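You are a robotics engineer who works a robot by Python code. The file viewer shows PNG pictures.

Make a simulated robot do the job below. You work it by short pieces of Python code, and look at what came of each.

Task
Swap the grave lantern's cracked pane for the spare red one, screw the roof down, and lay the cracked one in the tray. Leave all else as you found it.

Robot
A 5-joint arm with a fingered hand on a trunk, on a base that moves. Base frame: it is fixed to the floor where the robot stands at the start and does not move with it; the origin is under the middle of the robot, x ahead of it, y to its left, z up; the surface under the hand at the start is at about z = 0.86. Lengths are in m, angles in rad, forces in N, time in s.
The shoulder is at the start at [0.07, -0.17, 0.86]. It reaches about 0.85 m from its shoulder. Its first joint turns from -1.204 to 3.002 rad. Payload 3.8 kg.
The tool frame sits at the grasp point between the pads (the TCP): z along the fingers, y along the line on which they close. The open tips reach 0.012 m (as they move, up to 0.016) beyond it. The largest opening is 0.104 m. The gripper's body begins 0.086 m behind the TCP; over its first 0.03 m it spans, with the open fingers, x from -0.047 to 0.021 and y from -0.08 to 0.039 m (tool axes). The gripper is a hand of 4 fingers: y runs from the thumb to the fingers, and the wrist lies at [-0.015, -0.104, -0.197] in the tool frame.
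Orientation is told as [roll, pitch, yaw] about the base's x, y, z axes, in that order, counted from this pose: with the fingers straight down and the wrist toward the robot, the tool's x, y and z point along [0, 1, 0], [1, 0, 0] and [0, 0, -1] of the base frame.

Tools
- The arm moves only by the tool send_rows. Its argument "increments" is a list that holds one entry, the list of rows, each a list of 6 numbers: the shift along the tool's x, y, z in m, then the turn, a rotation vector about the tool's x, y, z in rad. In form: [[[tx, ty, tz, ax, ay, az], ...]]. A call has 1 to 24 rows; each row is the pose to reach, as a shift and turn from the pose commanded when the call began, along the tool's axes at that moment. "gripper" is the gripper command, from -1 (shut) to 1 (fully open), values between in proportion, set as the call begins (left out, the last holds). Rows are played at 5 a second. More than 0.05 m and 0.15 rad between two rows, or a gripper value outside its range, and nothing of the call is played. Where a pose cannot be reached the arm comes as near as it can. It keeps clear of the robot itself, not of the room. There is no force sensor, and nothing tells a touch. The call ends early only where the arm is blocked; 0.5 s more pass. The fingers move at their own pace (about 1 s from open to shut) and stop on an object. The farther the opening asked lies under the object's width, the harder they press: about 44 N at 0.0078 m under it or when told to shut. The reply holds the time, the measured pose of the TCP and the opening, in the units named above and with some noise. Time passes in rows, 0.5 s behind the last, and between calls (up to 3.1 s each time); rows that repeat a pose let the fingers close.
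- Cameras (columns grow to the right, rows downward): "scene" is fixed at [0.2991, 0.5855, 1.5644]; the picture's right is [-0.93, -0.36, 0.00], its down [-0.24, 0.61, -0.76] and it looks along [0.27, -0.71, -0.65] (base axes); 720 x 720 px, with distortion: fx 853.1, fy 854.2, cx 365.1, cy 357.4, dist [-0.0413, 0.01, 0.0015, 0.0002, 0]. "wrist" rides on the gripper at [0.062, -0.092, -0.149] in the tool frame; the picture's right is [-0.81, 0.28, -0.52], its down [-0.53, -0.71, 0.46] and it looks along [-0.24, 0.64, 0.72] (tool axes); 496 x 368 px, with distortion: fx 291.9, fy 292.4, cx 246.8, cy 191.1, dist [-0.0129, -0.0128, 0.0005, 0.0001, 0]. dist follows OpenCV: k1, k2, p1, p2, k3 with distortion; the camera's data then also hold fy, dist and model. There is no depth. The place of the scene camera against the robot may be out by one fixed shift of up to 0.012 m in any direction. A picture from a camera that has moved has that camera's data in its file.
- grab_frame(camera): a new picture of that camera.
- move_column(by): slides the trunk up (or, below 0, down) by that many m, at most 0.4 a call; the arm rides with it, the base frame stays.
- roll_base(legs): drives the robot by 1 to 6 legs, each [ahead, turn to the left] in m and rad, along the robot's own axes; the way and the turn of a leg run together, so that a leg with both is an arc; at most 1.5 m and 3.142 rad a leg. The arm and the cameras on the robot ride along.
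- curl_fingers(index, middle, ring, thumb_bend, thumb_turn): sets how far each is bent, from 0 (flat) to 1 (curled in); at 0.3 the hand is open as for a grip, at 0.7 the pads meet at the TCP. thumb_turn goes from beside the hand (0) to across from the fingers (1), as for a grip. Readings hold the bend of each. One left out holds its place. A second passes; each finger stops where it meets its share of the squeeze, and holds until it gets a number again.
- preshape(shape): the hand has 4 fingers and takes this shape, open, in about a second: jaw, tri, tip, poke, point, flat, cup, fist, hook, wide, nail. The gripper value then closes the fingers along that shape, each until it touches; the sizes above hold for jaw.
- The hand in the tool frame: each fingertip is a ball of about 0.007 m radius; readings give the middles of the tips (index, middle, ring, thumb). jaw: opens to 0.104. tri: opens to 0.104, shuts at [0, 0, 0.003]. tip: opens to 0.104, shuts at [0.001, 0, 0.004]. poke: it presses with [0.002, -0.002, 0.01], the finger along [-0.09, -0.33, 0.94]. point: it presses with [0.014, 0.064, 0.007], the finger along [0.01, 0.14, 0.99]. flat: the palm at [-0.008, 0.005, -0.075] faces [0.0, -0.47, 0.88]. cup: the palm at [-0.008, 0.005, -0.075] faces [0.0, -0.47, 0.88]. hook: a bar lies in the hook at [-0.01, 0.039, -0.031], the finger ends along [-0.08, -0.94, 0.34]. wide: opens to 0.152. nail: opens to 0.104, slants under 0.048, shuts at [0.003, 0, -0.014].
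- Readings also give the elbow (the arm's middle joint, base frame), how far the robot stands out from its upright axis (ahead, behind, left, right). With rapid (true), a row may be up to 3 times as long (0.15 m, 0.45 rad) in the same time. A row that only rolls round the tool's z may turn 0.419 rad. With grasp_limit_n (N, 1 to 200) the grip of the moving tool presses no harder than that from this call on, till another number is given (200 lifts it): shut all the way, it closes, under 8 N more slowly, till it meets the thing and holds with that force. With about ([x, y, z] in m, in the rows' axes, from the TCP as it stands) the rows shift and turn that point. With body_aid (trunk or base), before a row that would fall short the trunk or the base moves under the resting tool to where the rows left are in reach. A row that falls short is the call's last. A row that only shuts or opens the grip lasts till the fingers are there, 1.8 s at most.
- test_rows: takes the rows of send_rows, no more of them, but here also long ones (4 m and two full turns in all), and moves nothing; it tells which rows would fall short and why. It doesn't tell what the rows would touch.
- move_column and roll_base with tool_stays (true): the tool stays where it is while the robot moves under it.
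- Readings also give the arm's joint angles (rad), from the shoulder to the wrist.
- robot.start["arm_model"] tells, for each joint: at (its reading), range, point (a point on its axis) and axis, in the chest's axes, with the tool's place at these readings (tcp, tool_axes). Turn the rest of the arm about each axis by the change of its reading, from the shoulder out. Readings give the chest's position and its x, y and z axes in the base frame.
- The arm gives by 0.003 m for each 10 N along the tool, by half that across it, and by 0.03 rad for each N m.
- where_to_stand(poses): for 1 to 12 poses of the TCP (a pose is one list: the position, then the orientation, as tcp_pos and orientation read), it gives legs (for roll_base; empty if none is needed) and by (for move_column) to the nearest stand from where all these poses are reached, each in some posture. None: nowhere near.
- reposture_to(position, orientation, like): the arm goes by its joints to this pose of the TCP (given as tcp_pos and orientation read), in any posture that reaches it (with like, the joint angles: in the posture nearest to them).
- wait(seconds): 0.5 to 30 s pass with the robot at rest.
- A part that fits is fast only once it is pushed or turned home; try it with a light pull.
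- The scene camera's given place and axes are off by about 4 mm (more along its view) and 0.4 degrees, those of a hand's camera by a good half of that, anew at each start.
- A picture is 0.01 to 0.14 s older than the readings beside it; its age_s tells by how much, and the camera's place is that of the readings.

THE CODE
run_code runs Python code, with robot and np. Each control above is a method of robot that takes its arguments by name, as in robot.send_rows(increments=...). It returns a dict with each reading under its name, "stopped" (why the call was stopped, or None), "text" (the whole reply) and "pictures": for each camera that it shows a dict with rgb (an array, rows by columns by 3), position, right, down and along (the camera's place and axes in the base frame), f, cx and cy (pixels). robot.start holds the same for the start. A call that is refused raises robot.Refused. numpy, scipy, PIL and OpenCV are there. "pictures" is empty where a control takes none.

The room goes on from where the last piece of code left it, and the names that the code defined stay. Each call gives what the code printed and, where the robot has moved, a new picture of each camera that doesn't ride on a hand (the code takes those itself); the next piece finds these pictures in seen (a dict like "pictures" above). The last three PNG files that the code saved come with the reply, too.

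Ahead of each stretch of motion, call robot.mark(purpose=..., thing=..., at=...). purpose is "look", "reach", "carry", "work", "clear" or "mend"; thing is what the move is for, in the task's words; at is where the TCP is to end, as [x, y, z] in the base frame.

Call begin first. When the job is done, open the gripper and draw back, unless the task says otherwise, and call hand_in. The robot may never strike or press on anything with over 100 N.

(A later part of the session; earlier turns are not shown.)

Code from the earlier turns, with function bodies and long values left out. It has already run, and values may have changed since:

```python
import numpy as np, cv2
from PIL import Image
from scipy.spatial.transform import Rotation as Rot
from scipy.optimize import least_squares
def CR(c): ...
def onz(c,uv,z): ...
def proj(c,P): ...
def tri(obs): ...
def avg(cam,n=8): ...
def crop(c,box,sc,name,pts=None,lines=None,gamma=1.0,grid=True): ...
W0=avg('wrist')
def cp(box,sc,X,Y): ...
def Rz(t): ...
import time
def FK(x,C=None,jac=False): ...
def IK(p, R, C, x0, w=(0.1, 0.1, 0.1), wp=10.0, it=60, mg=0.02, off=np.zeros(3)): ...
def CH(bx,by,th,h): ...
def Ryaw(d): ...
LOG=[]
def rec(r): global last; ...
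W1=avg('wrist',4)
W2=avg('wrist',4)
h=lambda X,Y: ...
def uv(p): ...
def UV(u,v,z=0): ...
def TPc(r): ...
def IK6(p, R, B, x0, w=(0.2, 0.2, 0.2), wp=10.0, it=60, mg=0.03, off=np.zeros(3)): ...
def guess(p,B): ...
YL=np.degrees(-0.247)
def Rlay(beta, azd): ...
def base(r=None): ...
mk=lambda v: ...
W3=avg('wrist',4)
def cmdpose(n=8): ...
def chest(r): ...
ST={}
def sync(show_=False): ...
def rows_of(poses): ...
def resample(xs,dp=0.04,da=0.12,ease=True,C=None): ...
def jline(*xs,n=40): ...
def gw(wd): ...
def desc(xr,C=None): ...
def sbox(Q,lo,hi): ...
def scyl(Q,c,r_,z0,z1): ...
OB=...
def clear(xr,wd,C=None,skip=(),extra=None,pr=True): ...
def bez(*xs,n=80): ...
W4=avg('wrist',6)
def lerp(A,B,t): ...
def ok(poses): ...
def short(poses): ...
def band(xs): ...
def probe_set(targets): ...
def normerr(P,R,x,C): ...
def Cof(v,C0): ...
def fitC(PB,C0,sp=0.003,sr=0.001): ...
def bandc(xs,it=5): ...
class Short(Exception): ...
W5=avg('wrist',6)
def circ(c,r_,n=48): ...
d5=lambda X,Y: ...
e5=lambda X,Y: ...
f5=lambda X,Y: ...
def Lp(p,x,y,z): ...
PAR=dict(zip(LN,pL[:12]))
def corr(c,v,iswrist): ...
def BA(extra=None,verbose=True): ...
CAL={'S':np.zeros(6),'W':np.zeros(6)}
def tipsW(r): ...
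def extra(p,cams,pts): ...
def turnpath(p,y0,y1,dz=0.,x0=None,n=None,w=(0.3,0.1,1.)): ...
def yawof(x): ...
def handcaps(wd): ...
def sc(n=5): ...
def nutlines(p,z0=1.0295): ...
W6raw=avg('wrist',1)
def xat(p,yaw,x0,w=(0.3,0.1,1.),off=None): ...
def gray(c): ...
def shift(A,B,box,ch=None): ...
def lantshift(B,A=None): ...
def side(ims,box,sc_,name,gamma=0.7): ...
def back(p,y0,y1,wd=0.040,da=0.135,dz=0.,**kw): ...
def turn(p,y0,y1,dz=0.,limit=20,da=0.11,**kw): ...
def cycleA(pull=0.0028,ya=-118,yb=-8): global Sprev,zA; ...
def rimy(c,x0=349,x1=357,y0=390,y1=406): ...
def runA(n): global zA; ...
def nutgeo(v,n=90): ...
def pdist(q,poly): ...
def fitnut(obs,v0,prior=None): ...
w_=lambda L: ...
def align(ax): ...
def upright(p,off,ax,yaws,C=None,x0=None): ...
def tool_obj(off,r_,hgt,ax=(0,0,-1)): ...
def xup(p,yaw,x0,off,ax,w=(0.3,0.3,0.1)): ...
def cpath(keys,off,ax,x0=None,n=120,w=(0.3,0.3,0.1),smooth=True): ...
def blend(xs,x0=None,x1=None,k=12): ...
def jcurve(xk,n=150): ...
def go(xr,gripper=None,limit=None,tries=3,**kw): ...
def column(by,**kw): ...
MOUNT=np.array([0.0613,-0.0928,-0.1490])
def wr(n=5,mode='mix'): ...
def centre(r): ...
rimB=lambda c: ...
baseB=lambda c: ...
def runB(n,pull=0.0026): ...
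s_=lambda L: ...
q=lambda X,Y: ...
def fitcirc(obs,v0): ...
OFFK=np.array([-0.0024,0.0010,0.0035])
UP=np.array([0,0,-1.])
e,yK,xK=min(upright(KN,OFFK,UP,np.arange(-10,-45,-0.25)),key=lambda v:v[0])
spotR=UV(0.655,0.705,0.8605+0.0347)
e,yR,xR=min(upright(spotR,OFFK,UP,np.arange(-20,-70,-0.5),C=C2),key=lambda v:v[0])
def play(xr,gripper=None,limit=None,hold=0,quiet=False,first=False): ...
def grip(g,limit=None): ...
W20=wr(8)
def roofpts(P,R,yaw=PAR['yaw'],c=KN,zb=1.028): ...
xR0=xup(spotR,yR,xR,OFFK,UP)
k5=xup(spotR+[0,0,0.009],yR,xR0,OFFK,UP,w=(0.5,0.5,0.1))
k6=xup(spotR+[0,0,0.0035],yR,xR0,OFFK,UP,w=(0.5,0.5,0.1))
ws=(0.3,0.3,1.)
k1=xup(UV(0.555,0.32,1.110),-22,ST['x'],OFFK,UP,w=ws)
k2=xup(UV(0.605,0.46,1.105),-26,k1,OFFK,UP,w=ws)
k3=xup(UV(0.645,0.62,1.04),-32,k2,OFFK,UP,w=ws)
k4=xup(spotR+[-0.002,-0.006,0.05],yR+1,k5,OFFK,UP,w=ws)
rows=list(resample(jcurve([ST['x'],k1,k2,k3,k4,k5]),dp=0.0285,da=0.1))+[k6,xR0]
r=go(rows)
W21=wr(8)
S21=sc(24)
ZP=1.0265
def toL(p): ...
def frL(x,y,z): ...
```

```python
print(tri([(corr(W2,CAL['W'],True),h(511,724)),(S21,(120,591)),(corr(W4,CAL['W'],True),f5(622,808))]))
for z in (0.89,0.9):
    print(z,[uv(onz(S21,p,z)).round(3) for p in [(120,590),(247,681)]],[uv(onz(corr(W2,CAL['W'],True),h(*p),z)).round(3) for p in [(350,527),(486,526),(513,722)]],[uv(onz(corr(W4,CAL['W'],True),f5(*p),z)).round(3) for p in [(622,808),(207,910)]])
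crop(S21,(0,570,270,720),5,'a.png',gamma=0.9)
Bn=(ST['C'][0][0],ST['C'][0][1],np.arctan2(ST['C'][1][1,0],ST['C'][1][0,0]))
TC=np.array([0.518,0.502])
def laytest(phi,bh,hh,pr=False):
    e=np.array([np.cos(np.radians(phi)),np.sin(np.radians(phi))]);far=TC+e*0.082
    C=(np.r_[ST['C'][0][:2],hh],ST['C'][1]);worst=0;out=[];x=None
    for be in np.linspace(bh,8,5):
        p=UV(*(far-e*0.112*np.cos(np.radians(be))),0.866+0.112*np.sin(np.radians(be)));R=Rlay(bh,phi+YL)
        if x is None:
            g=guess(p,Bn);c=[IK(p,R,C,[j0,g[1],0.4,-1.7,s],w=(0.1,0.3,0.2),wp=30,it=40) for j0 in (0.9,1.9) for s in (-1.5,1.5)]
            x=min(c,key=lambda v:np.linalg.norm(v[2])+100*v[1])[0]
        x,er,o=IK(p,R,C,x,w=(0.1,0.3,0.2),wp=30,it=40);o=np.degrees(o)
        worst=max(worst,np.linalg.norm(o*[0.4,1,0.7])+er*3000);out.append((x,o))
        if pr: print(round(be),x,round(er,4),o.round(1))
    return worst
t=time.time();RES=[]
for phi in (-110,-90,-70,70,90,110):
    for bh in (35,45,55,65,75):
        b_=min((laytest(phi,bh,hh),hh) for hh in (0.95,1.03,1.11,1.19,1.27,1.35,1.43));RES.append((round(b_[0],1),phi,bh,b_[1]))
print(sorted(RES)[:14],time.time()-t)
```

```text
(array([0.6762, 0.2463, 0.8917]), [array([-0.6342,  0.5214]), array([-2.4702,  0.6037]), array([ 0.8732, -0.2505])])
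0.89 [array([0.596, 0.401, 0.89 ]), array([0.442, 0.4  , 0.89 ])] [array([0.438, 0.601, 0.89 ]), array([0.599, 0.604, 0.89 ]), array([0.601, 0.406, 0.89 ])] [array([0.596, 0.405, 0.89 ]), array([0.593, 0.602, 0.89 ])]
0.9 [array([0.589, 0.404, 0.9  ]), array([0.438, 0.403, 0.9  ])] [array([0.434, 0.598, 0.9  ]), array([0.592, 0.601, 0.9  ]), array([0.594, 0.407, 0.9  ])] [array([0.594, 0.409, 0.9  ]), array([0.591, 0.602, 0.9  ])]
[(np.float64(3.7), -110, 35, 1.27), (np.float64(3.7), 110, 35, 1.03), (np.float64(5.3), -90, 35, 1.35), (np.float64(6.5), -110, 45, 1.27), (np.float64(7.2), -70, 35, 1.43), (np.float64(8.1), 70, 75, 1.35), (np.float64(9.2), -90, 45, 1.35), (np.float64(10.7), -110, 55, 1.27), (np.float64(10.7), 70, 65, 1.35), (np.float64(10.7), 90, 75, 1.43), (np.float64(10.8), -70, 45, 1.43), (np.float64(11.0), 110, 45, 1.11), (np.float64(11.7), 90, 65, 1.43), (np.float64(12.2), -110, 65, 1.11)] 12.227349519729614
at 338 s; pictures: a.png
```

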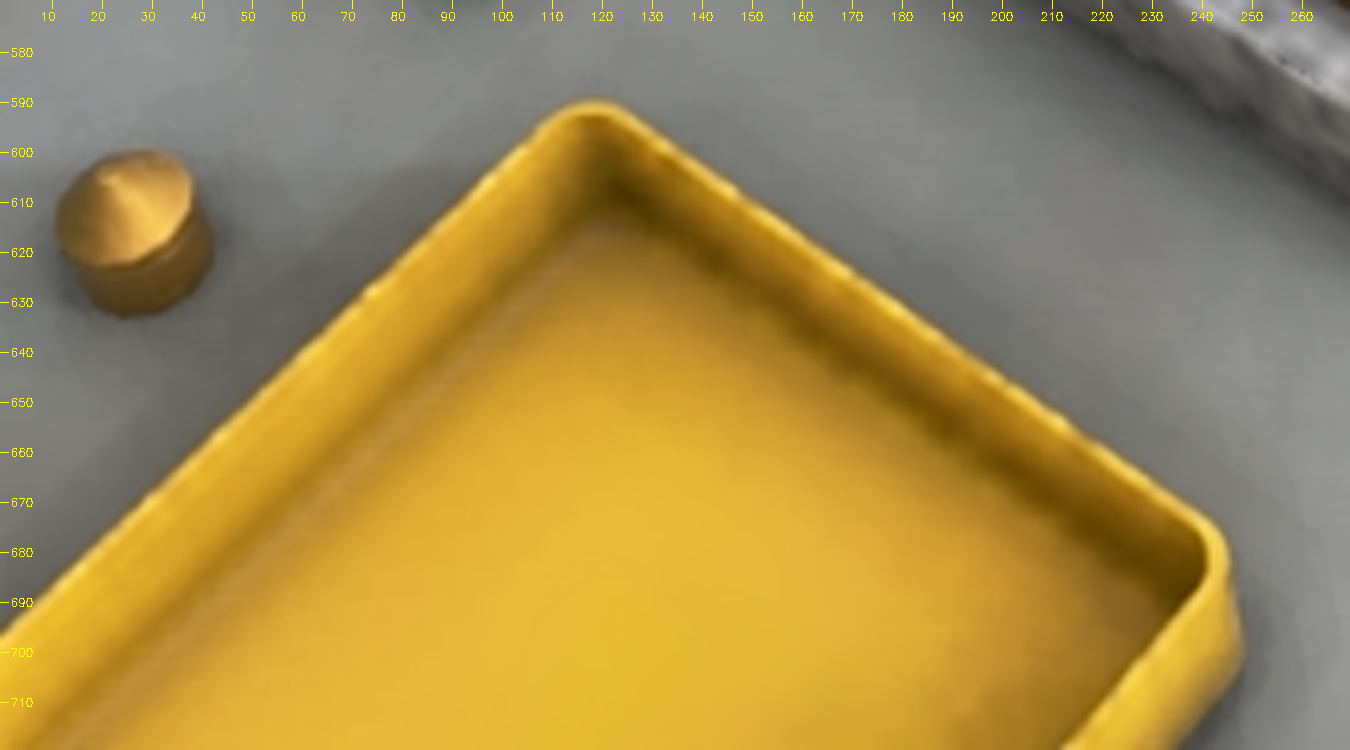

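```python
xR_rel=ST['x'].copy();PR_rel=(ST['P'].copy(),ST['R'].copy());W21r=W21
RC=ST['P']+ST['R']@np.array([-0.003,0.003,0]);RCu=uv(RC)[:2];ryaw=np.radians(yR-yK)
def roofOB(Q,c=None,a_=None):
    Q2=(Q-[*RCu,0])@Rz(ryaw);return np.minimum(sbox(Q2,(-.068,-.068,0.86),(.068,.068,0.865)),np.minimum(np.minimum(scyl(Q,RCu,0.0138,0.86,0.915),scyl(Q,RCu,0.0187,0.913,0.922)),np.maximum(np.linalg.norm(Q-[*RCu,0.8515],axis=1)-0.038,0.864-Q[:,2])))
OB['roofT']=roofOB
OB['tray']=lambda Q:np.maximum(sbox(Q,(0.437,0.399,0.86),(0.601,0.606,0.892)),-sbox(Q,(0.441,0.403,0.864),(0.597,0.602,1.2)))
YL=np.degrees(PAR['yaw'])
OFFP=np.array([-0.003,-0.0005,0.0035])
PG=frL(-0.051,0.0005,1.0245-0.0125)
xP6,e,o=IK6(PG,Ryaw(YL),Bn,np.r_[1.98,1.45,0.8,-1.9,-0.7,0.98],off=OFFP);print(xP6,e,o)
xP=xP6[:5];hP=xP6[5]
k1=xup(spotR+[0,0,0.05],yR+1,ST['x'],OFFK,UP,w=ws);k2=xup(UV(0.635,0.64,1.04),-32,k1,OFFK,UP,w=ws);k3=xup(UV(0.56,0.44,1.14),-24,k2,OFFK,UP,w=ws)
rows=resample(jcurve([ST['x'],k1,k2,k3,xP]),dp=0.0285,da=0.1);desc(rows);clear(rows,0.056);print(len(rows))
clear([np.r_[xP,hP]],0.03,skip=('body',))
```

```text
[ 1.9768  1.4992  0.8216 -1.9055 -0.7138  0.9976] 2.220446049250313e-16 [0. 0. 0.]
[ 1.    0.78  0.89 -1.5   0.7 ] tcp [0.809 0.528 0.913] uv [0.656 0.71 ] rpy [  1.  -0. -37.] elb [0.3  0.65 1.02] wr [0.55 0.73 1.11]
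[ 1.04  0.79  0.9  -1.54  0.66] tcp [0.809 0.527 0.941] uv [0.655 0.709] rpy [  1.  -0. -36.] elb [0.3  0.65 1.03] wr [0.55 0.73 1.14]
[ 1.09  0.8   0.92 -1.59  0.61] tcp [0.805 0.521 0.967] uv [0.653 0.702] rpy [  1.   0. -35.] elb [0.3  0.64 1.04] wr [0.55 0.72 1.16]
[ 1.12  0.83  0.95 -1.64  0.55] tcp [0.797 0.509 0.991] uv [0.648 0.688] rpy [ -0.   0. -34.] elb [0.31 0.64 1.05] wr [0.55 0.71 1.19]
[ 1.16  0.86  0.96 -1.69  0.49] tcp [0.788 0.494 1.013] uv [0.643 0.671] rpy [ -2.   1. -33.] elb [0.31 0.63 1.06] wr [0.54 0.7  1.21]
[ 1.19  0.89  0.98 -1.73  0.43] tcp [0.778 0.477 1.033] uv [0.638 0.653] rpy [ -3.   1. -33.] elb [0.31 0.62 1.07] wr [0.54 0.68 1.23]
[ 1.23  0.92  0.98 -1.77  0.36] tcp [0.768 0.459 1.053] uv [0.632 0.633] rpy [ -4.   2. -32.] elb [0.31 0.62 1.08] wr [0.54 0.66 1.25]
[ 1.27  0.95  0.97 -1.8   0.3 ] tcp [0.756 0.44  1.069] uv [0.626 0.611] rpy [ -4.   3. -31.] elb [0.31 0.61 1.1 ] wr [0.53 0.64 1.27]
[ 1.32  0.98  0.95 -1.84  0.23] tcp [0.743 0.42  1.084] uv [0.618 0.589] rpy [ -5.   4. -31.] elb [0.31 0.6  1.11] wr [0.53 0.62 1.29]
[ 1.37  1.02  0.93 -1.87  0.17] tcp [0.729 0.399 1.096] uv [0.61  0.565] rpy [ -5.   6. -30.] elb [0.31 0.58 1.12] wr [0.53 0.59 1.3 ]
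[ 1.41  1.05  0.91 -1.89  0.11] tcp [0.714 0.378 1.108] uv [0.6   0.541] rpy [ -5.   7. -29.] elb [0.31 0.57 1.13] wr [0.52 0.56 1.32]
[ 1.46  1.09  0.89 -1.92  0.04] tcp [0.699 0.357 1.118] uv [0.59  0.517] rpy [ -5.   8. -28.] elb [0.31 0.56 1.14] wr [0.52 0.54 1.33]
[ 1.51  1.13  0.87 -1.94 -0.03] tcp [0.683 0.336 1.127] uv [0.58  0.493] rpy [ -4.   9. -27.] elb [0.3  0.55 1.15] wr [0.51 0.51 1.34]
[ 1.56  1.17  0.86 -1.95 -0.1 ] tcp [0.667 0.314 1.135] uv [0.57  0.468] rpy [ -3.  10. -26.] elb [0.3  0.53 1.15] wr [0.5  0.48 1.35]
[ 1.61  1.2   0.85 -1.95 -0.17] tcp [0.651 0.292 1.143] uv [0.56  0.443] rpy [ -2.  10. -24.] elb [0.3  0.52 1.16] wr [0.49 0.45 1.36]
[ 1.66  1.24  0.84 -1.95 -0.24] tcp [0.636 0.27  1.151] uv [0.551 0.417] rpy [ -2.   9. -23.] elb [0.29 0.51 1.16] wr [0.48 0.42 1.36]
[ 1.71  1.28  0.84 -1.95 -0.31] tcp [0.62  0.248 1.156] uv [0.54  0.392] rpy [ -1.   8. -21.] elb [0.28 0.49 1.17] wr [0.46 0.39 1.37]
[ 1.76  1.32  0.83 -1.95 -0.38] tcp [0.602 0.226 1.158] uv [0.529 0.366] rpy [ -1.   7. -20.] elb [0.28 0.48 1.17] wr [0.45 0.36 1.37]
[ 1.81  1.36  0.83 -1.95 -0.46] tcp [0.585 0.204 1.159] uv [0.517 0.341] rpy [ -0.   6. -18.] elb [0.27 0.47 1.17] wr [0.43 0.33 1.37]
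[ 1.86  1.4   0.83 -1.94 -0.53] tcp [0.567 0.183 1.157] uv [0.505 0.316] rpy [  0.   4. -17.] elb [0.26 0.45 1.17] wr [0.41 0.3  1.36]
[ 1.9   1.44  0.82 -1.93 -0.6 ] tcp [0.549 0.161 1.153] uv [0.493 0.291] rpy [  0.   3. -16.] elb [0.26 0.44 1.17] wr [0.4  0.28 1.35]
[ 1.95  1.48  0.82 -1.91 -0.68] tcp [0.532 0.14  1.147] uv [0.481 0.266] rpy [  0.   1. -15.] elb [0.25 0.43 1.16] wr [0.38 0.25 1.35]
[ 1.98  1.5   0.82 -1.91 -0.71] tcp [0.523 0.13  1.144] uv [0.475 0.254] rpy [ -0.  -0. -14.] elb [0.24 0.42 1.16] wr [0.37 0.24 1.34]
clear {'roofT': (0.0069, 0, 5), 'table': (0.041, 0, 5), 'green': (0.054, 0, 12)}
23
clear {'studA': (0.0245, 0, 7)}
at 338 s; pictures: none, as the robot has not moved
```

```python
robot.mark(purpose='clear',thing='lantern roof',at=list(map(float,FK(k1,ST['C'])[0])))
r=grip(gw(0.056));W22=wr(6)
robot.mark(purpose='reach',thing='cracked pane',at=list(map(float,FK(xP,CH(*Bn,hP))[0])))
r=go(rows)
W23=wr(12);S23=sc(8);W23raw=avg('wrist',12);L23=(dict(last),ST['P'].copy(),ST['R'].copy())
def groove(sy,z=ZP,x0=-0.0537,x1=-0.0484,yb=0.0447,yi=0.0412,yc=0.0005): 
    return [frL(x0,yc+sy*yi,z),frL(x0,yc+sy*yb,z),frL(x1,yc+sy*yb,z),frL(x1,yc+sy*yi,z)]
crop(W23,(0,0,496,368),2,'a.png',gamma=0.8)
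crop(W23,(90,200,290,368),6,'b.png',gamma=0.7,lines=[groove(1),groove(-1)])
```

```text
t 339.8 tcp [0.8079 0.526  0.9013] err [-0.2 -0.1  2.6] [ 0.1 -0.3 -0.1] aim [0. 0. 0.] w 0.0555 h 1.1269
t 345.0 tcp [0.5223 0.1293 1.1429] err [-0.6 -0.7 -0.7] [ 0.1 -0.1  0. ] aim [ 0. -0.  0.] w 0.0555 h 1.1265
at 345 s; pictures: scene, a.png, b.png
```

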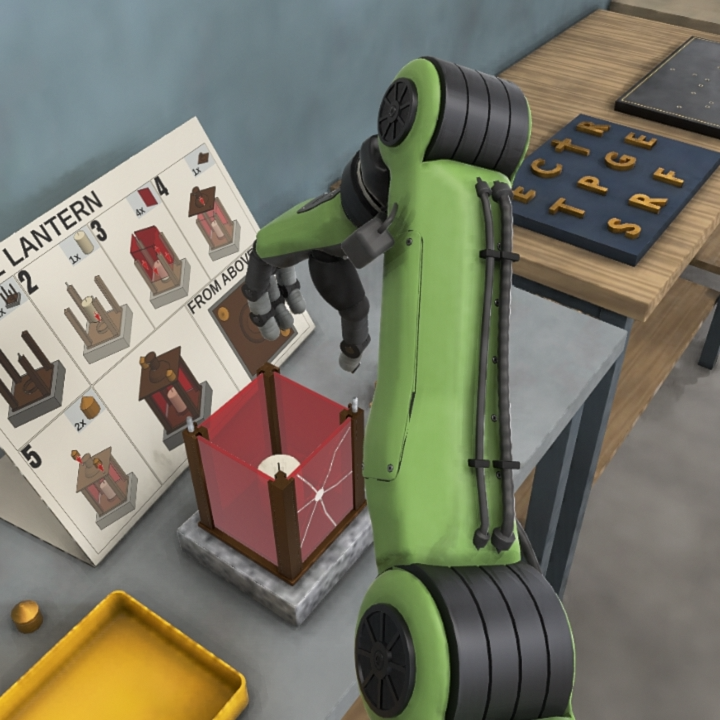

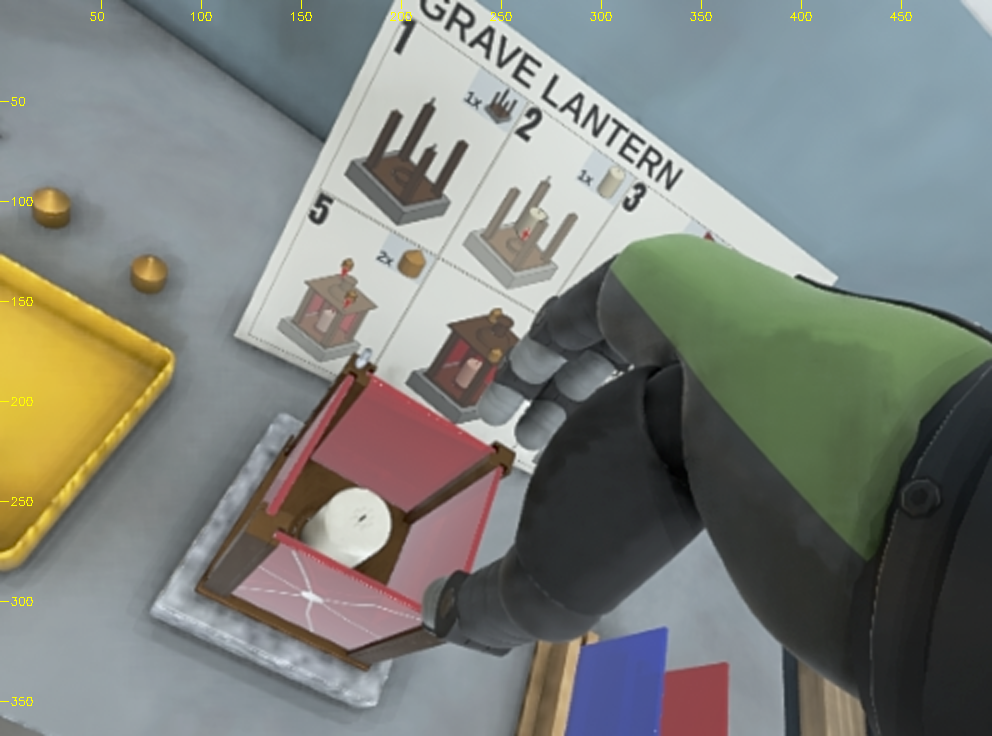

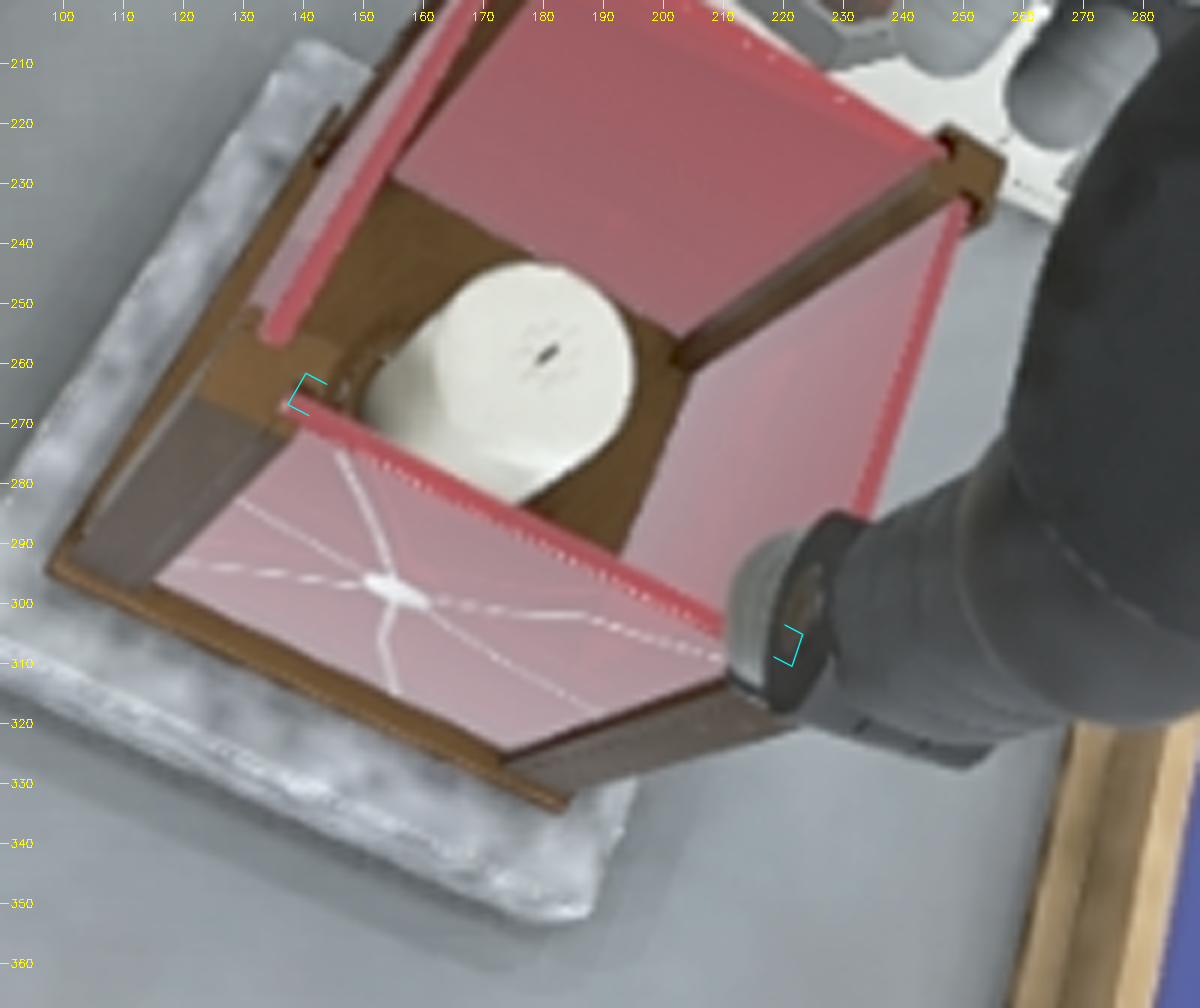

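```python
r=column(hP-ST['C'][0][2])
W24=wr(8)
crop(W24,(130,150,330,368),5,'a.png',gamma=0.7,lines=[groove(1),groove(-1)],pts=tipsW(last))
robot.mark(purpose='work',thing='cracked pane',at=list(map(float,ST['P'])))
r=grip(-1,12);print(r['fingertips'])
W25=wr(10);S25=sc(10)
crop(W25,(130,150,330,368),5,'b.png',gamma=0.7,lines=[groove(1),groove(-1)],pts=tipsW(last))
crop(S25,(250,370,380,510),7,'c.png',gamma=0.7,lines=[groove(1),groove(-1)])
```

```text
t 347.0 column -0.1279352453498268 tcp [0.5227 0.1315 1.0166] aim moved [ 0.0012  0.0003 -0.1276] h 0.998 C 0.9975647546501731 None [-0.45, 0.49]
t 349.3 tcp [0.5254 0.1306 1.0157] err [ 1.3  0.3 -0.3] [ 0.2 -0.1 -0.1] aim [0. 0. 0.] w 0.0002 h 0.9976
[[0.0062, 0.0052, 0.0054], [-0.0109, 0.0059, 0.0035], [-0.0286, 0.0049, 0.0013], [-0.0001, -0.0096, 0.0029]]
at 349 s; pictures: scene, a.png, b.png, c.png
```

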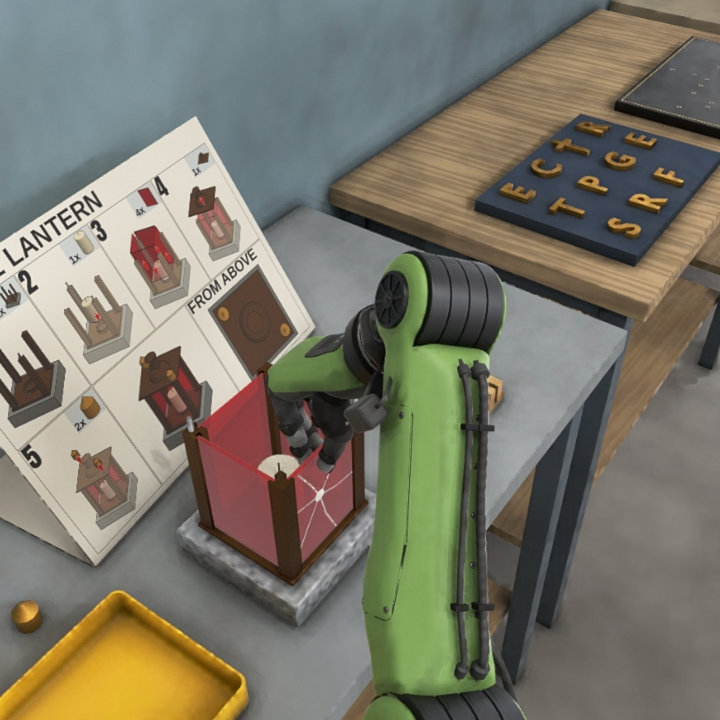

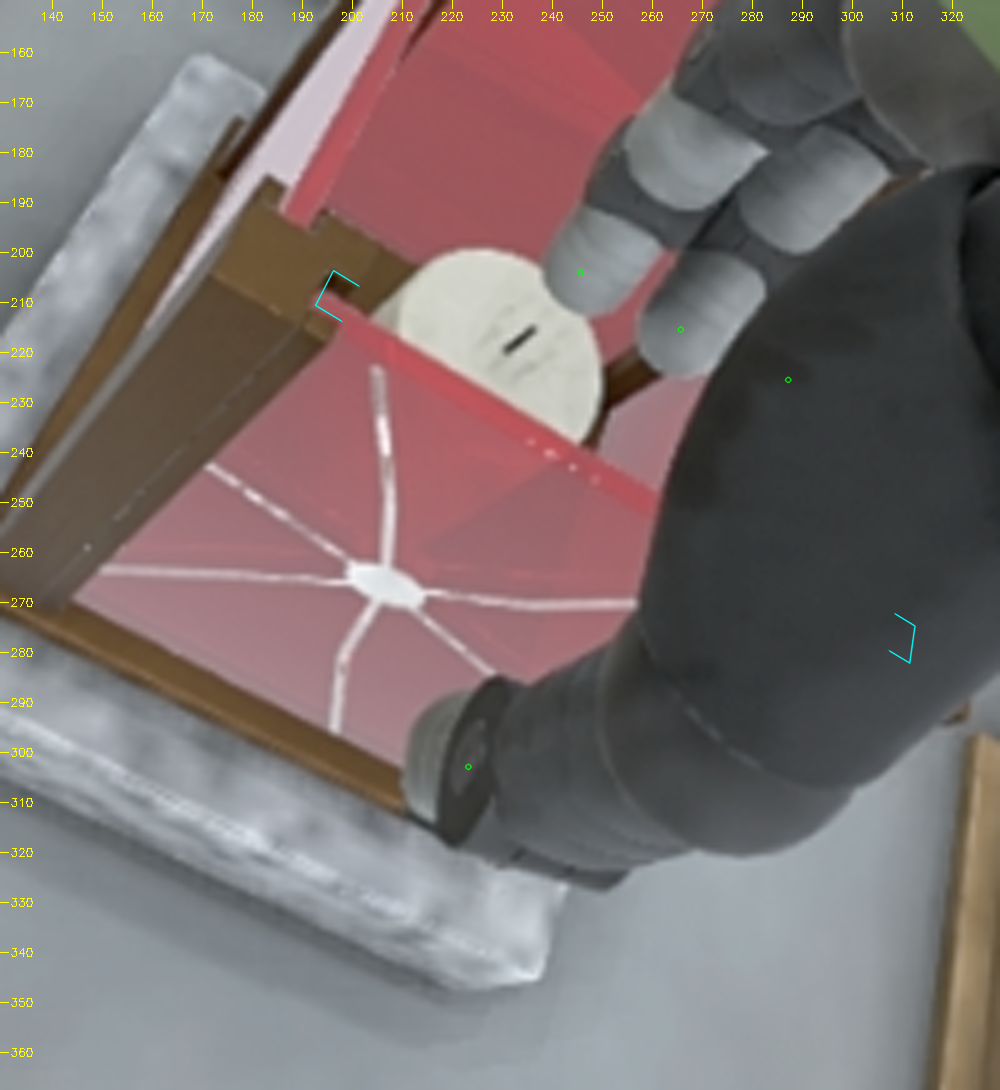

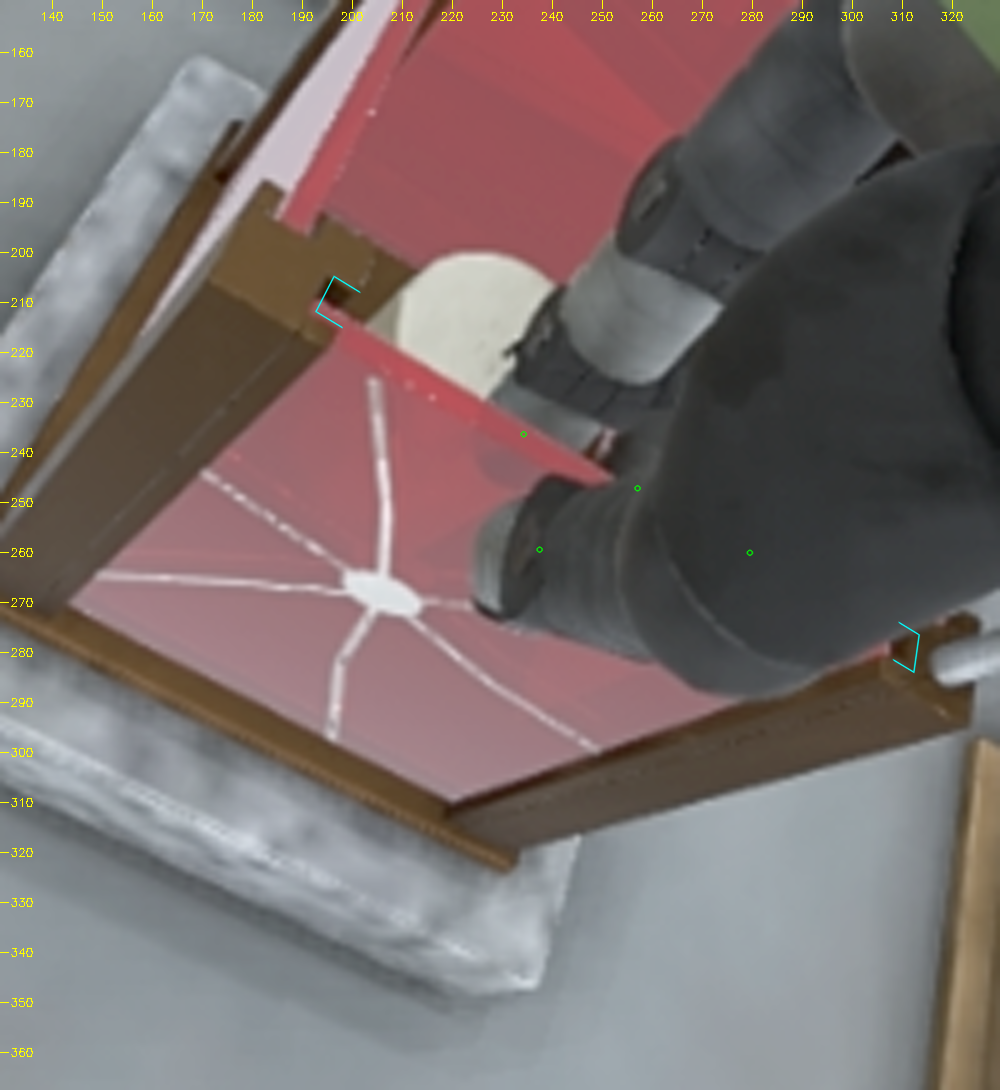

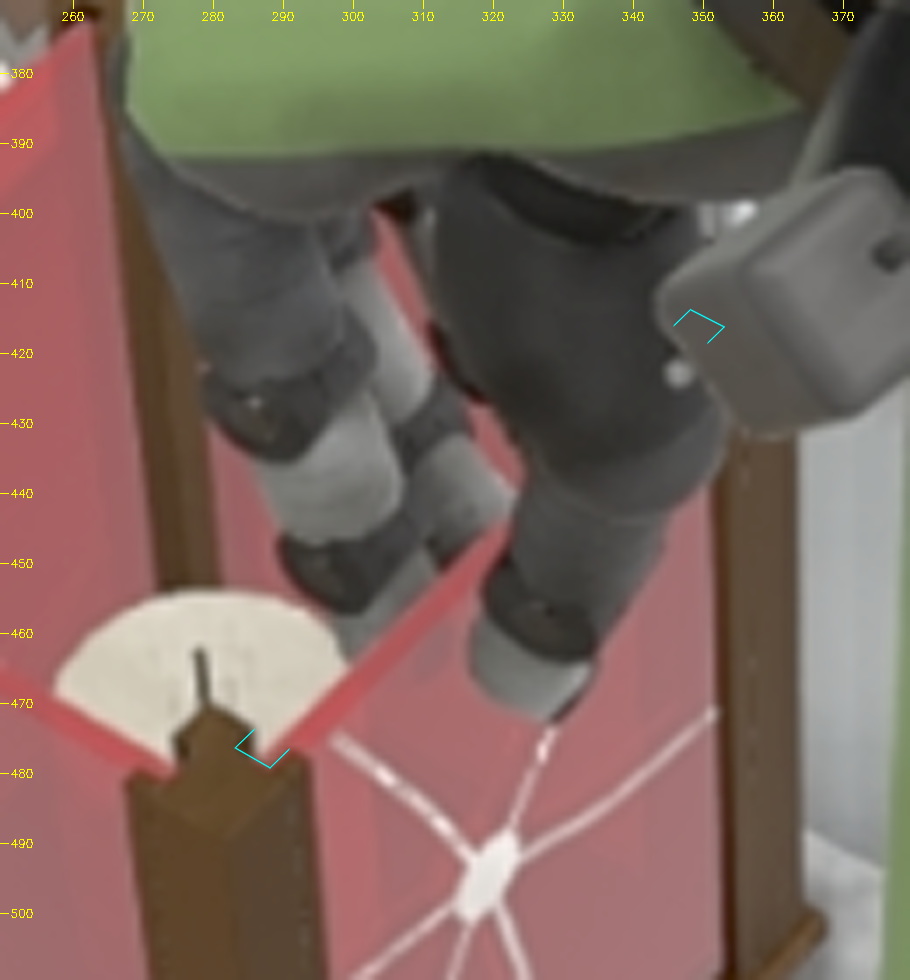

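```python
def panepts(x0=-0.003,y0=-0.002,z0=-0.0085):
    return np.array([[x0+a_,y0,z0+b_] for b_ in np.linspace(0.0015,0.1225,7) for a_ in np.linspace(-0.042,0.042,5)]),np.full(35,0.0015)
PP=panepts();FARO=np.array([-0.003,-0.0005,0.1155]);TIPO=np.array([-0.003,0.006,0.004])
def layplan(phi,b0,b1,hh,pr=False):
    C=(np.r_[ST['C'][0][:2],hh],ST['C'][1])
    e=np.array([np.cos(np.radians(phi)),np.sin(np.radians(phi))]);far=np.array([0.519+0.062*e[0],0.403+0.0435*abs(e[0])+0.009])
    g=guess(UV(*far,0.9),Bn);w=(0.12,0.3,0.2)
    x,er,o=IK(UV(*far,0.8655),Rlay(b0,phi+YL),C,[0.85,g[1],0.4,-1.6,-1.3],w=(0.3,0.3,0.3),wp=30,off=FARO);out=[x];errs=[np.degrees(o)];E=er
    for t in np.linspace(0,1,7)[1:]:
        be=np.radians(b0+(7.0-b0)*t);p=UV(*(far-e*(0.1115*np.cos(be)-0.0065*np.sin(be))),0.8655+0.1115*np.sin(be)-0.0065*np.cos(be)+0.0005)
        x,er,o=IK(p,Rlay(b0+(b1-b0)*t,phi+YL),C,x,w=w,wp=30,off=TIPO);out.append(x);errs.append(np.degrees(o));E=max(E,er)
    for d,dz in [(0.012,0.001),(0.024,0.004),(0.028,0.025)]:
        x,er,o=IK(p+UV(*(-e*d),dz),Rlay(b1,phi+YL),C,x,w=w,wp=30,off=TIPO);out.append(x);errs.append(np.degrees(o));E=max(E,er)
    if pr:
        for x,o in zip(out,errs): print(x.round(2),o.round(1),uv(FK(x,C)[0]).round(3))
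    return np.array(out),np.array(errs),E,C,far
for phi in (-95,-102,-110):
  for hh in (1.22,1.26,1.30,1.34):
    out,errs,E,C,far=layplan(phi,35,50,hh)
    print(phi,hh,errs[0].round(1),errs[6].round(1),round(E,4),clear(out,0.002,C=C,pr=False,skip=('table',)))
```

```text
-95 1.22 [ 1.3  8.  -2.7] [16.   7.9 -5. ] 0.0001 {'tray': (-0.0191, 5, 10), 'roofT': (0.0329, 8, 10)}
-95 1.26 [ 0.6  6.7 -2.3] [19.1  5.2 -2.7] 0.0001 {'tray': (-0.0154, 6, 10), 'roofT': (0.0306, 8, 10)}
-95 1.3 [ 4.   4.3 -1.2] [21.1  1.6 -0.6] 0.0 {'tray': (-0.0162, 6, 10), 'roofT': (0.0297, 8, 10)}
-95 1.34 [6.5 1.3 0. ] [22.  -2.7  1.6] 0.0 {'tray': (-0.015, 6, 10), 'roofT': (0.0303, 8, 10)}
-102 1.22 [ 1.4  5.4 -1.8] [16.1  4.1 -2.6] 0.0 {'tray': (-0.0113, 7, 6), 'roofT': (0.0333, 8, 10)}
-102 1.26 [ 0.8  4.  -1.4] [18.7  1.1 -0.4] 0.0 {'tray': (-0.0125, 6, 10), 'roofT': (0.0313, 8, 10)}
-102 1.3 [ 4.   1.4 -0.1] [20.1 -2.6  1.8] 0.0 {'tray': (-0.0128, 6, 10), 'roofT': (0.0308, 8, 10)}
-102 1.34 [ 6.  -1.7  1.3] [20.4 -6.8  4.2] 0.0 {'tray': (-0.0114, 8, 4), 'roofT': (0.0318, 8, 10)}
-110 1.22 [ 0.9  2.5 -0.9] [15.4  0.1  0.2] 0.0 {'tray': (-0.0113, 8, 4), 'roofT': (0.0357, 8, 9), 'nutA': (0.0581, 6, 10)}
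-110 1.26 [ 0.6  1.1 -0.4] [17.4 -3.2  2.5] 0.0 {'tray': (-0.0118, 7, 6), 'roofT': (0.0324, 8, 9)}
-110 1.3 [ 3.5 -1.8  1.2] [18.2 -6.8  4.9] 0.0 {'tray': (-0.0117, 8, 4), 'roofT': (0.0308, 8, 9)}
-110 1.34 [ 5.2 -4.9  2.8] [ 17.7 -10.7   7.9] 0.0001 {'tray': (-0.0118, 8, 4), 'roofT': (0.0309, 8, 9)}
at 349 s; pictures: none, as the robot has not moved
```

```python
HL=1.25;CL=(np.r_[ST['C'][0][:2],HL],ST['C'][1])
def laypose(C,faro,dz=0.):
    best_=None
    for phi in np.arange(-114,-98,1.):
        for b0 in np.arange(28,37,1.):
            e=np.array([np.cos(np.radians(phi)),np.sin(np.radians(phi))]);far=np.array([0.519+0.062*e[0],0.403+0.0435*abs(e[0])+0.010])
            x,er,o=IK(UV(*far,0.8655+dz),Rlay(b0,phi+YL),C,[0.95,0.8,0.2,-1.5,-1.3],w=(0.3,0.3,0.3),wp=30,off=faro,mg=0.06)
            sc_=np.degrees(np.linalg.norm(o))+er*2000+0.03*abs(phi+100)+0.05*abs(b0-33)
            if best_ is None or sc_<best_[0]: best_=(sc_,phi,b0,far,x,np.degrees(o))
    return best_
for hh in (1.22,1.25,1.28):
    C_=(np.r_[ST['C'][0][:2],hh],ST['C'][1]);b_=laypose(C_,FARO);print(hh,b_,[clear([b_[4]],wd,C=C_,pr=False,extra=PP) for wd in (0.002,0.09)])
```

```text
1.22 (np.float64(0.5421900497747616), np.float64(-112.0), np.float64(30.0), array([0.4958, 0.4293]), array([ 1.0891,  0.8775,  0.2976, -1.719 , -1.1484]), array([ 0.015 ,  0.0266, -0.0089])) [{'tray': (0.002, 0, 19), 'table': (0.006, 0, 19)}, {'tray': (0.002, 0, 19), 'table': (0.006, 0, 19)}]
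1.25 (np.float64(0.4370840207477409), np.float64(-113.0), np.float64(33.0), array([0.4948, 0.43  ]), array([ 1.1558,  0.882 ,  0.1258, -1.5726, -1.144 ]), array([-0.0172, -0.0407,  0.0147])) [{'tray': (0.002, 0, 19), 'table': (0.006, 0, 19)}, {'tray': (0.002, 0, 19), 'table': (0.006, 0, 19)}]
1.28 (np.float64(0.3949652908697165), np.float64(-107.0), np.float64(30.0), array([0.5009, 0.4257]), array([ 1.0618,  0.8374,  0.1418, -1.5129, -1.1861]), array([-0.0123, -0.0305,  0.0109])) [{'tray': (0.002, 0, 19), 'table': (0.006, 0, 19)}, {'tray': (0.002, 0, 19), 'table': (0.006, 0, 19)}]
at 349 s; pictures: none, as the robot has not moved
```

```python
HL=1.27;PP_pick=(TPc(last),ST['P'].copy(),ST['R'].copy())
robot.mark(purpose='carry',thing='cracked pane',at=list(map(float,UV(0.53,0.52,0.92))))
r=column(HL-ST['C'][0][2]);print(r['fingertips'],r['gripper_width'])
W26=wr(10);S26=sc(16)
def paneline(P,R,x0=-0.003,y0=-0.002,z0=-0.0085,w_=0.0435): return [P+R@np.array([x0+a_,y0,z0+b_]) for a_,b_ in [(-w_,0),(w_,0),(w_,0.124),(-w_,0.124),(-w_,0)]]
P,R=TPc(last)
crop(W26,(110,170,330,368),5,'a.png',gamma=0.7,lines=[paneline(P,R)])
crop(S26,(165,335,385,600),4.5,'b.png',gamma=0.7)
print(lantshift(S26,S21))
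```

```text
t 352.9 column 0.2724352453498269 tcp [0.5234 0.1299 1.2866] aim moved [-0.0003  0.0002  0.2719] h 1.2696 C 1.27 None [-0.722, 0.218]
[[0.0071, 0.0038, 0.0039], [-0.0113, 0.0046, 0.0039], [-0.0266, 0.0043, 0.0004], [0.0008, -0.01, 0.0026]] 0.0002
{'left': (array([-0.11,  0.1 ]), 0.995), 'front': (array([0.16, 0.36]), 0.995), 'crack': None, 'nutB': (array([-0.01, -0.08]), 0.998)}
at 353 s; pictures: scene, a.png, b.png
```

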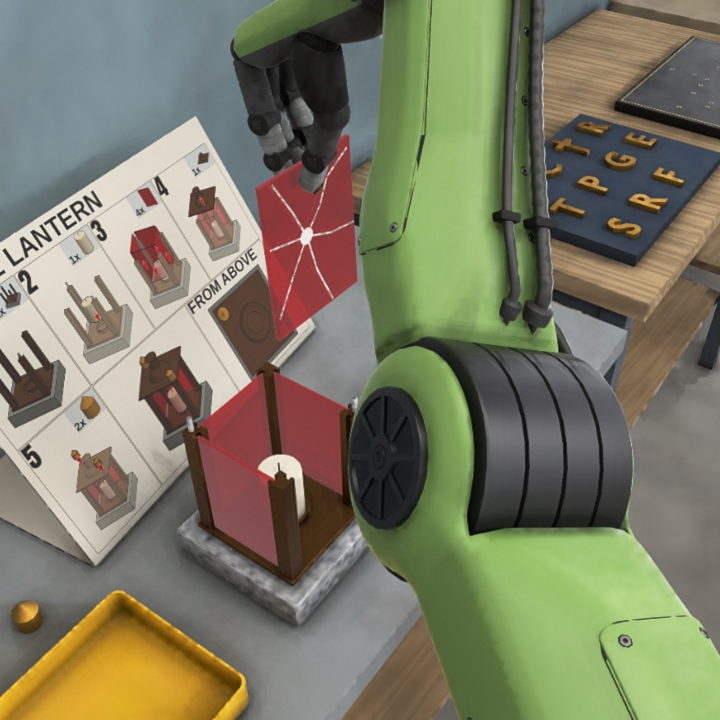

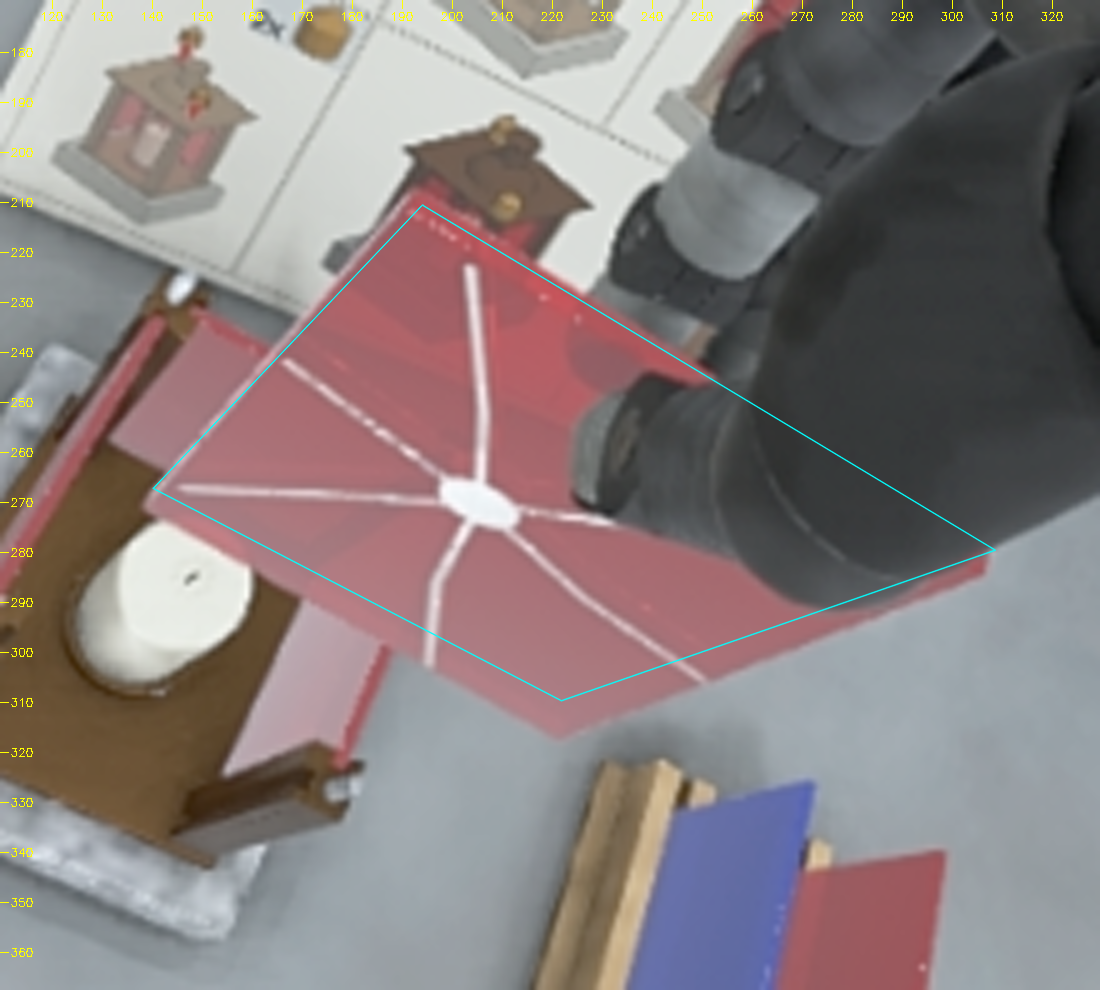

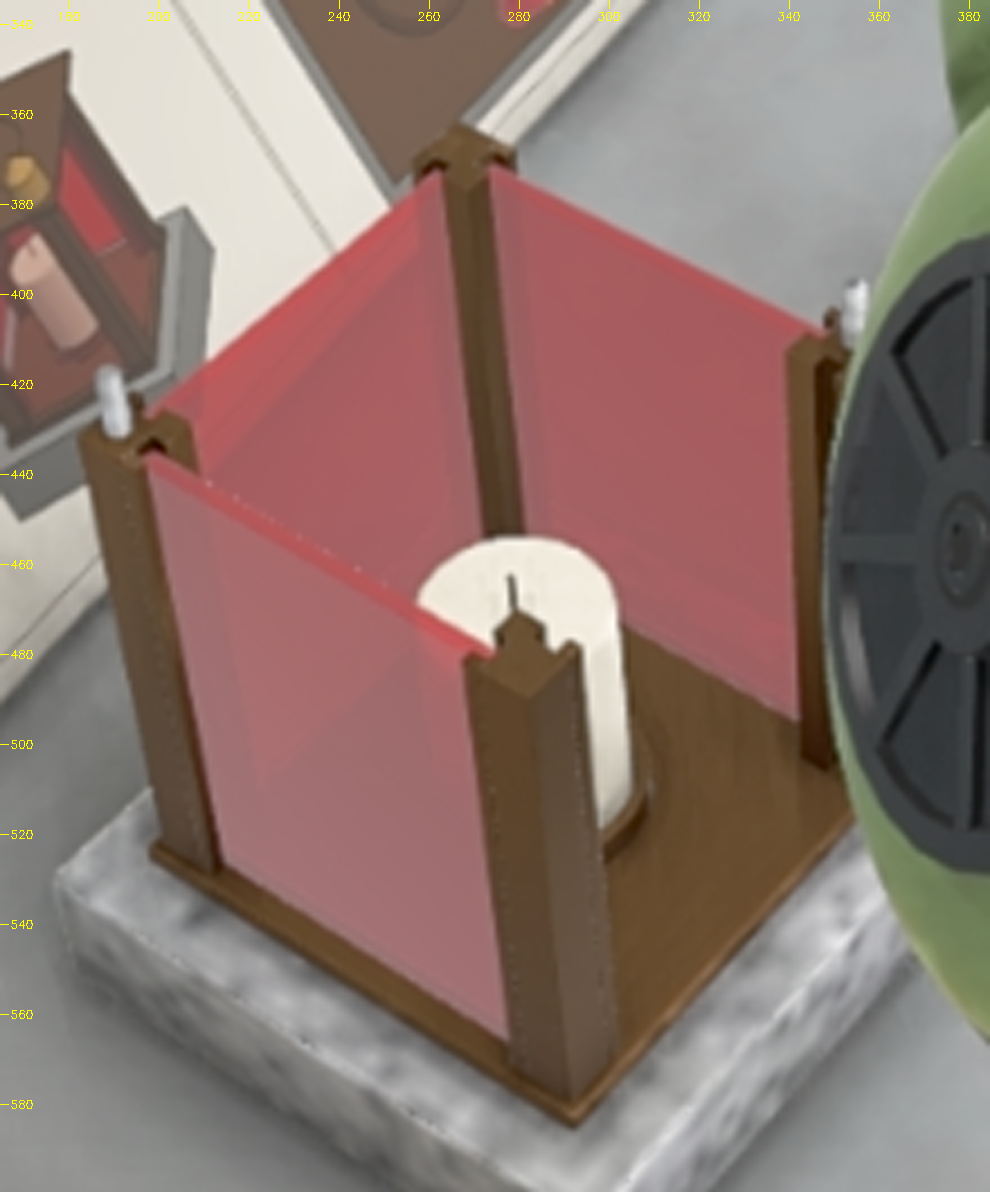

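```python
from scipy.ndimage import map_coordinates
PD=[0.0870,0.003,0.124]
def panebox(v,P,R,PD_=None):
    """v: top-edge centre in the tool frame, and a turn about tool axes"""
    w_,t_,h_=PD_ or PD;Rr=Rot.from_rotvec(v[3:6]).as_matrix()
    c=np.array([[a_*w_/2,b_*t_/2,z_*h_] for z_ in (0,1) for b_ in (-1,1) for a_ in (-1,1)])
    return P+(v[:3]+c@Rr.T)@R.T
def hull(c,pts):
    q=proj(c,pts);idx=cv2.convexHull(q.astype(np.float32),returnPoints=False)[:,0];return q,idx
def redness(c):
    im=c['rgb'].astype(float)+4;return np.log(im[...,0]/im[...,1])+0.0*im[...,2],np.log(im[...,2]/im[...,1]),np.log(im[...,1])
def edgepts(c,box,rng_=5,step=2.0,bad=None,minlen=12):
    q,idx=hull(c,box);im=c['rgb'].astype(float);cen=q.mean(0);out=[]
    s=np.arange(-rng_-3,rng_+3.01,0.25)
    for i,j in zip(idx,np.roll(idx,-1)):
        L=np.linalg.norm(q[j]-q[i])
        if L<minlen: continue
        d=(q[j]-q[i])/L;n=np.array([d[1],-d[0]]);n*=np.sign(n@(q[i]-cen))
        for t in np.arange(3,L-3,step):
            p=q[i]+d*t;xy=p+np.outer(s,n)
            if bad is not None and bad(p): continue
            if xy.min()<1 or xy[:,0].max()>im.shape[1]-2 or xy[:,1].max()>im.shape[0]-2: continue
            pr=np.mean([np.stack([map_coordinates(im[...,k],[xy[:,1]+d[1]*o,xy[:,0]+d[0]*o],order=1) for k in range(3)],1) for o in (-0.7,0,0.7)],0)
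            rd=(pr[:,0]-pr[:,1]+0.7*(pr[:,2]-pr[:,1]))
            g=rd[:-8]-rd[8:];sm=s[4:-4];g[np.abs(sm)>rng_]=0;k=g.argmax()
            if g[k]<18 or rd[max(k-2,0)]<30: continue
            # refine on the whole colour step
            a_,b_=pr[max(k-5,0)],pr[min(k+13,len(s)-1)];u=(pr-a_)@(b_-a_)/((b_-a_)@(b_-a_));lo,hi=max(k-5,0),min(k+13,len(s)-1)
            pos=s[lo]+0.25*np.trapezoid(np.clip(1-u[lo:hi+1],0,1))
            out.append((i,j,p+n*pos))
    return out
def fitpane(cs,v0,P,R,rngs=(7,3,2),dims=False,bads=None,prior=None,verbose=True):
    v=np.r_[v0[:6],PD[0],PD[2]]
    for rng_ in rngs:
        dm=lambda v:[v[6],PD[1],v[7]]
        E=[edgepts(c,panebox(v,P,R,dm(v)),rng_,bad=None if bads is None else bads[k]) for k,c in enumerate(cs)]
        def rs(v):
            r=[];b_=panebox(v,P,R,dm(v))
            for c,e in zip(cs,E):
                if not e: continue
                q=proj(c,b_);I=np.array([x[0] for x in e]);J=np.array([x[1] for x in e]);p=np.array([x[2] for x in e])
                d=q[J]-q[I];d/=np.linalg.norm(d,axis=1)[:,None];r+=list((p-q[I])[:,0]*d[:,1]-(p-q[I])[:,1]*d[:,0])
            s=0.002 if dims else 1e-6
            return np.r_[r,(v[6]-PD[0])/s*0.3,(v[7]-PD[2])/s*0.3,prior(v) if prior else []]
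        f=least_squares(rs,v,x_scale=[.001]*3+[.01]*3+[.001]*2,loss='cauchy',f_scale=0.4);v=f.x
    if verbose: print('pane in tool',v[:3].round(4),np.degrees(v[3:6]).round(2),v[6:].round(4),'n',[len(e) for e in E],'mad',np.median(np.abs(f.fun)).round(2))
    return v,E
def drawfit(c,box,sc_,name,pb,E,lines=(),gamma=0.75):
    q,idx=hull(c,pb);crop(c,box,sc_,name,gamma=gamma,lines=[pb[np.r_[idx,idx[0]]]]+list(lines))
    im=np.array(Image.open(name))
    for e in E: cv2.circle(im,(int((e[2][0]-box[0]+.5)*sc_),int((e[2][1]-box[1]+.5)*sc_)),1,(0,255,0),-1)
    Image.fromarray(im).save(name)
def campose(mode='mix'):
    Pm,Rm=TPc(last);return (Pm+ST['P'])/2,Rm@Rot.from_rotvec(0.5*Rot.from_matrix(Rm.T@ST['R']).as_rotvec()).as_matrix()
MR=np.mean([CR(c)@TPc(r_)[1] for r_,c in [(LOG[0],W0),(LOG[1],W1),(LOG[2],W2),(LOG[3],W3),(LOG[4],W4),(LOG[5],W5),(LOG[6],W6raw)]],0)
def incam(c,P,R):
    """the hand picture with the camera placed rigidly on a given tool pose"""
    o=dict(c);o['position']=P+R@MOUNT;M=MR@R.T;o['right'],o['down'],o['along']=M;return corr(o,CAL['W'],True)
P,R=campose();Wc=incam(W26,P,R)
v,E=fitpane([Wc],np.array([-0.003,-0.002,-0.0085,0.03,0,0.03]),P,R)
v,E=fitpane([Wc,S26],v,P,R,dims=True)
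pb=panebox(v,P,R,[v[6],0.003,v[7]])
drawfit(Wc,(110,170,330,368),5,'a.png',pb,E[0]);drawfit(S26,(235,120,385,360),5,'b.png',pb,E[1])
```

```text
pane in tool [-0.0018 -0.0032 -0.0088] [ 1.2  -1.4   2.36] [0.087 0.124] n [136] mad 0.1
pane in tool [-0.0037 -0.0021 -0.0069] [ 1.95 -0.69  1.96] [0.0888 0.121 ] n [138, 222] mad 0.16
at 353 s; pictures: a.png, b.png
```

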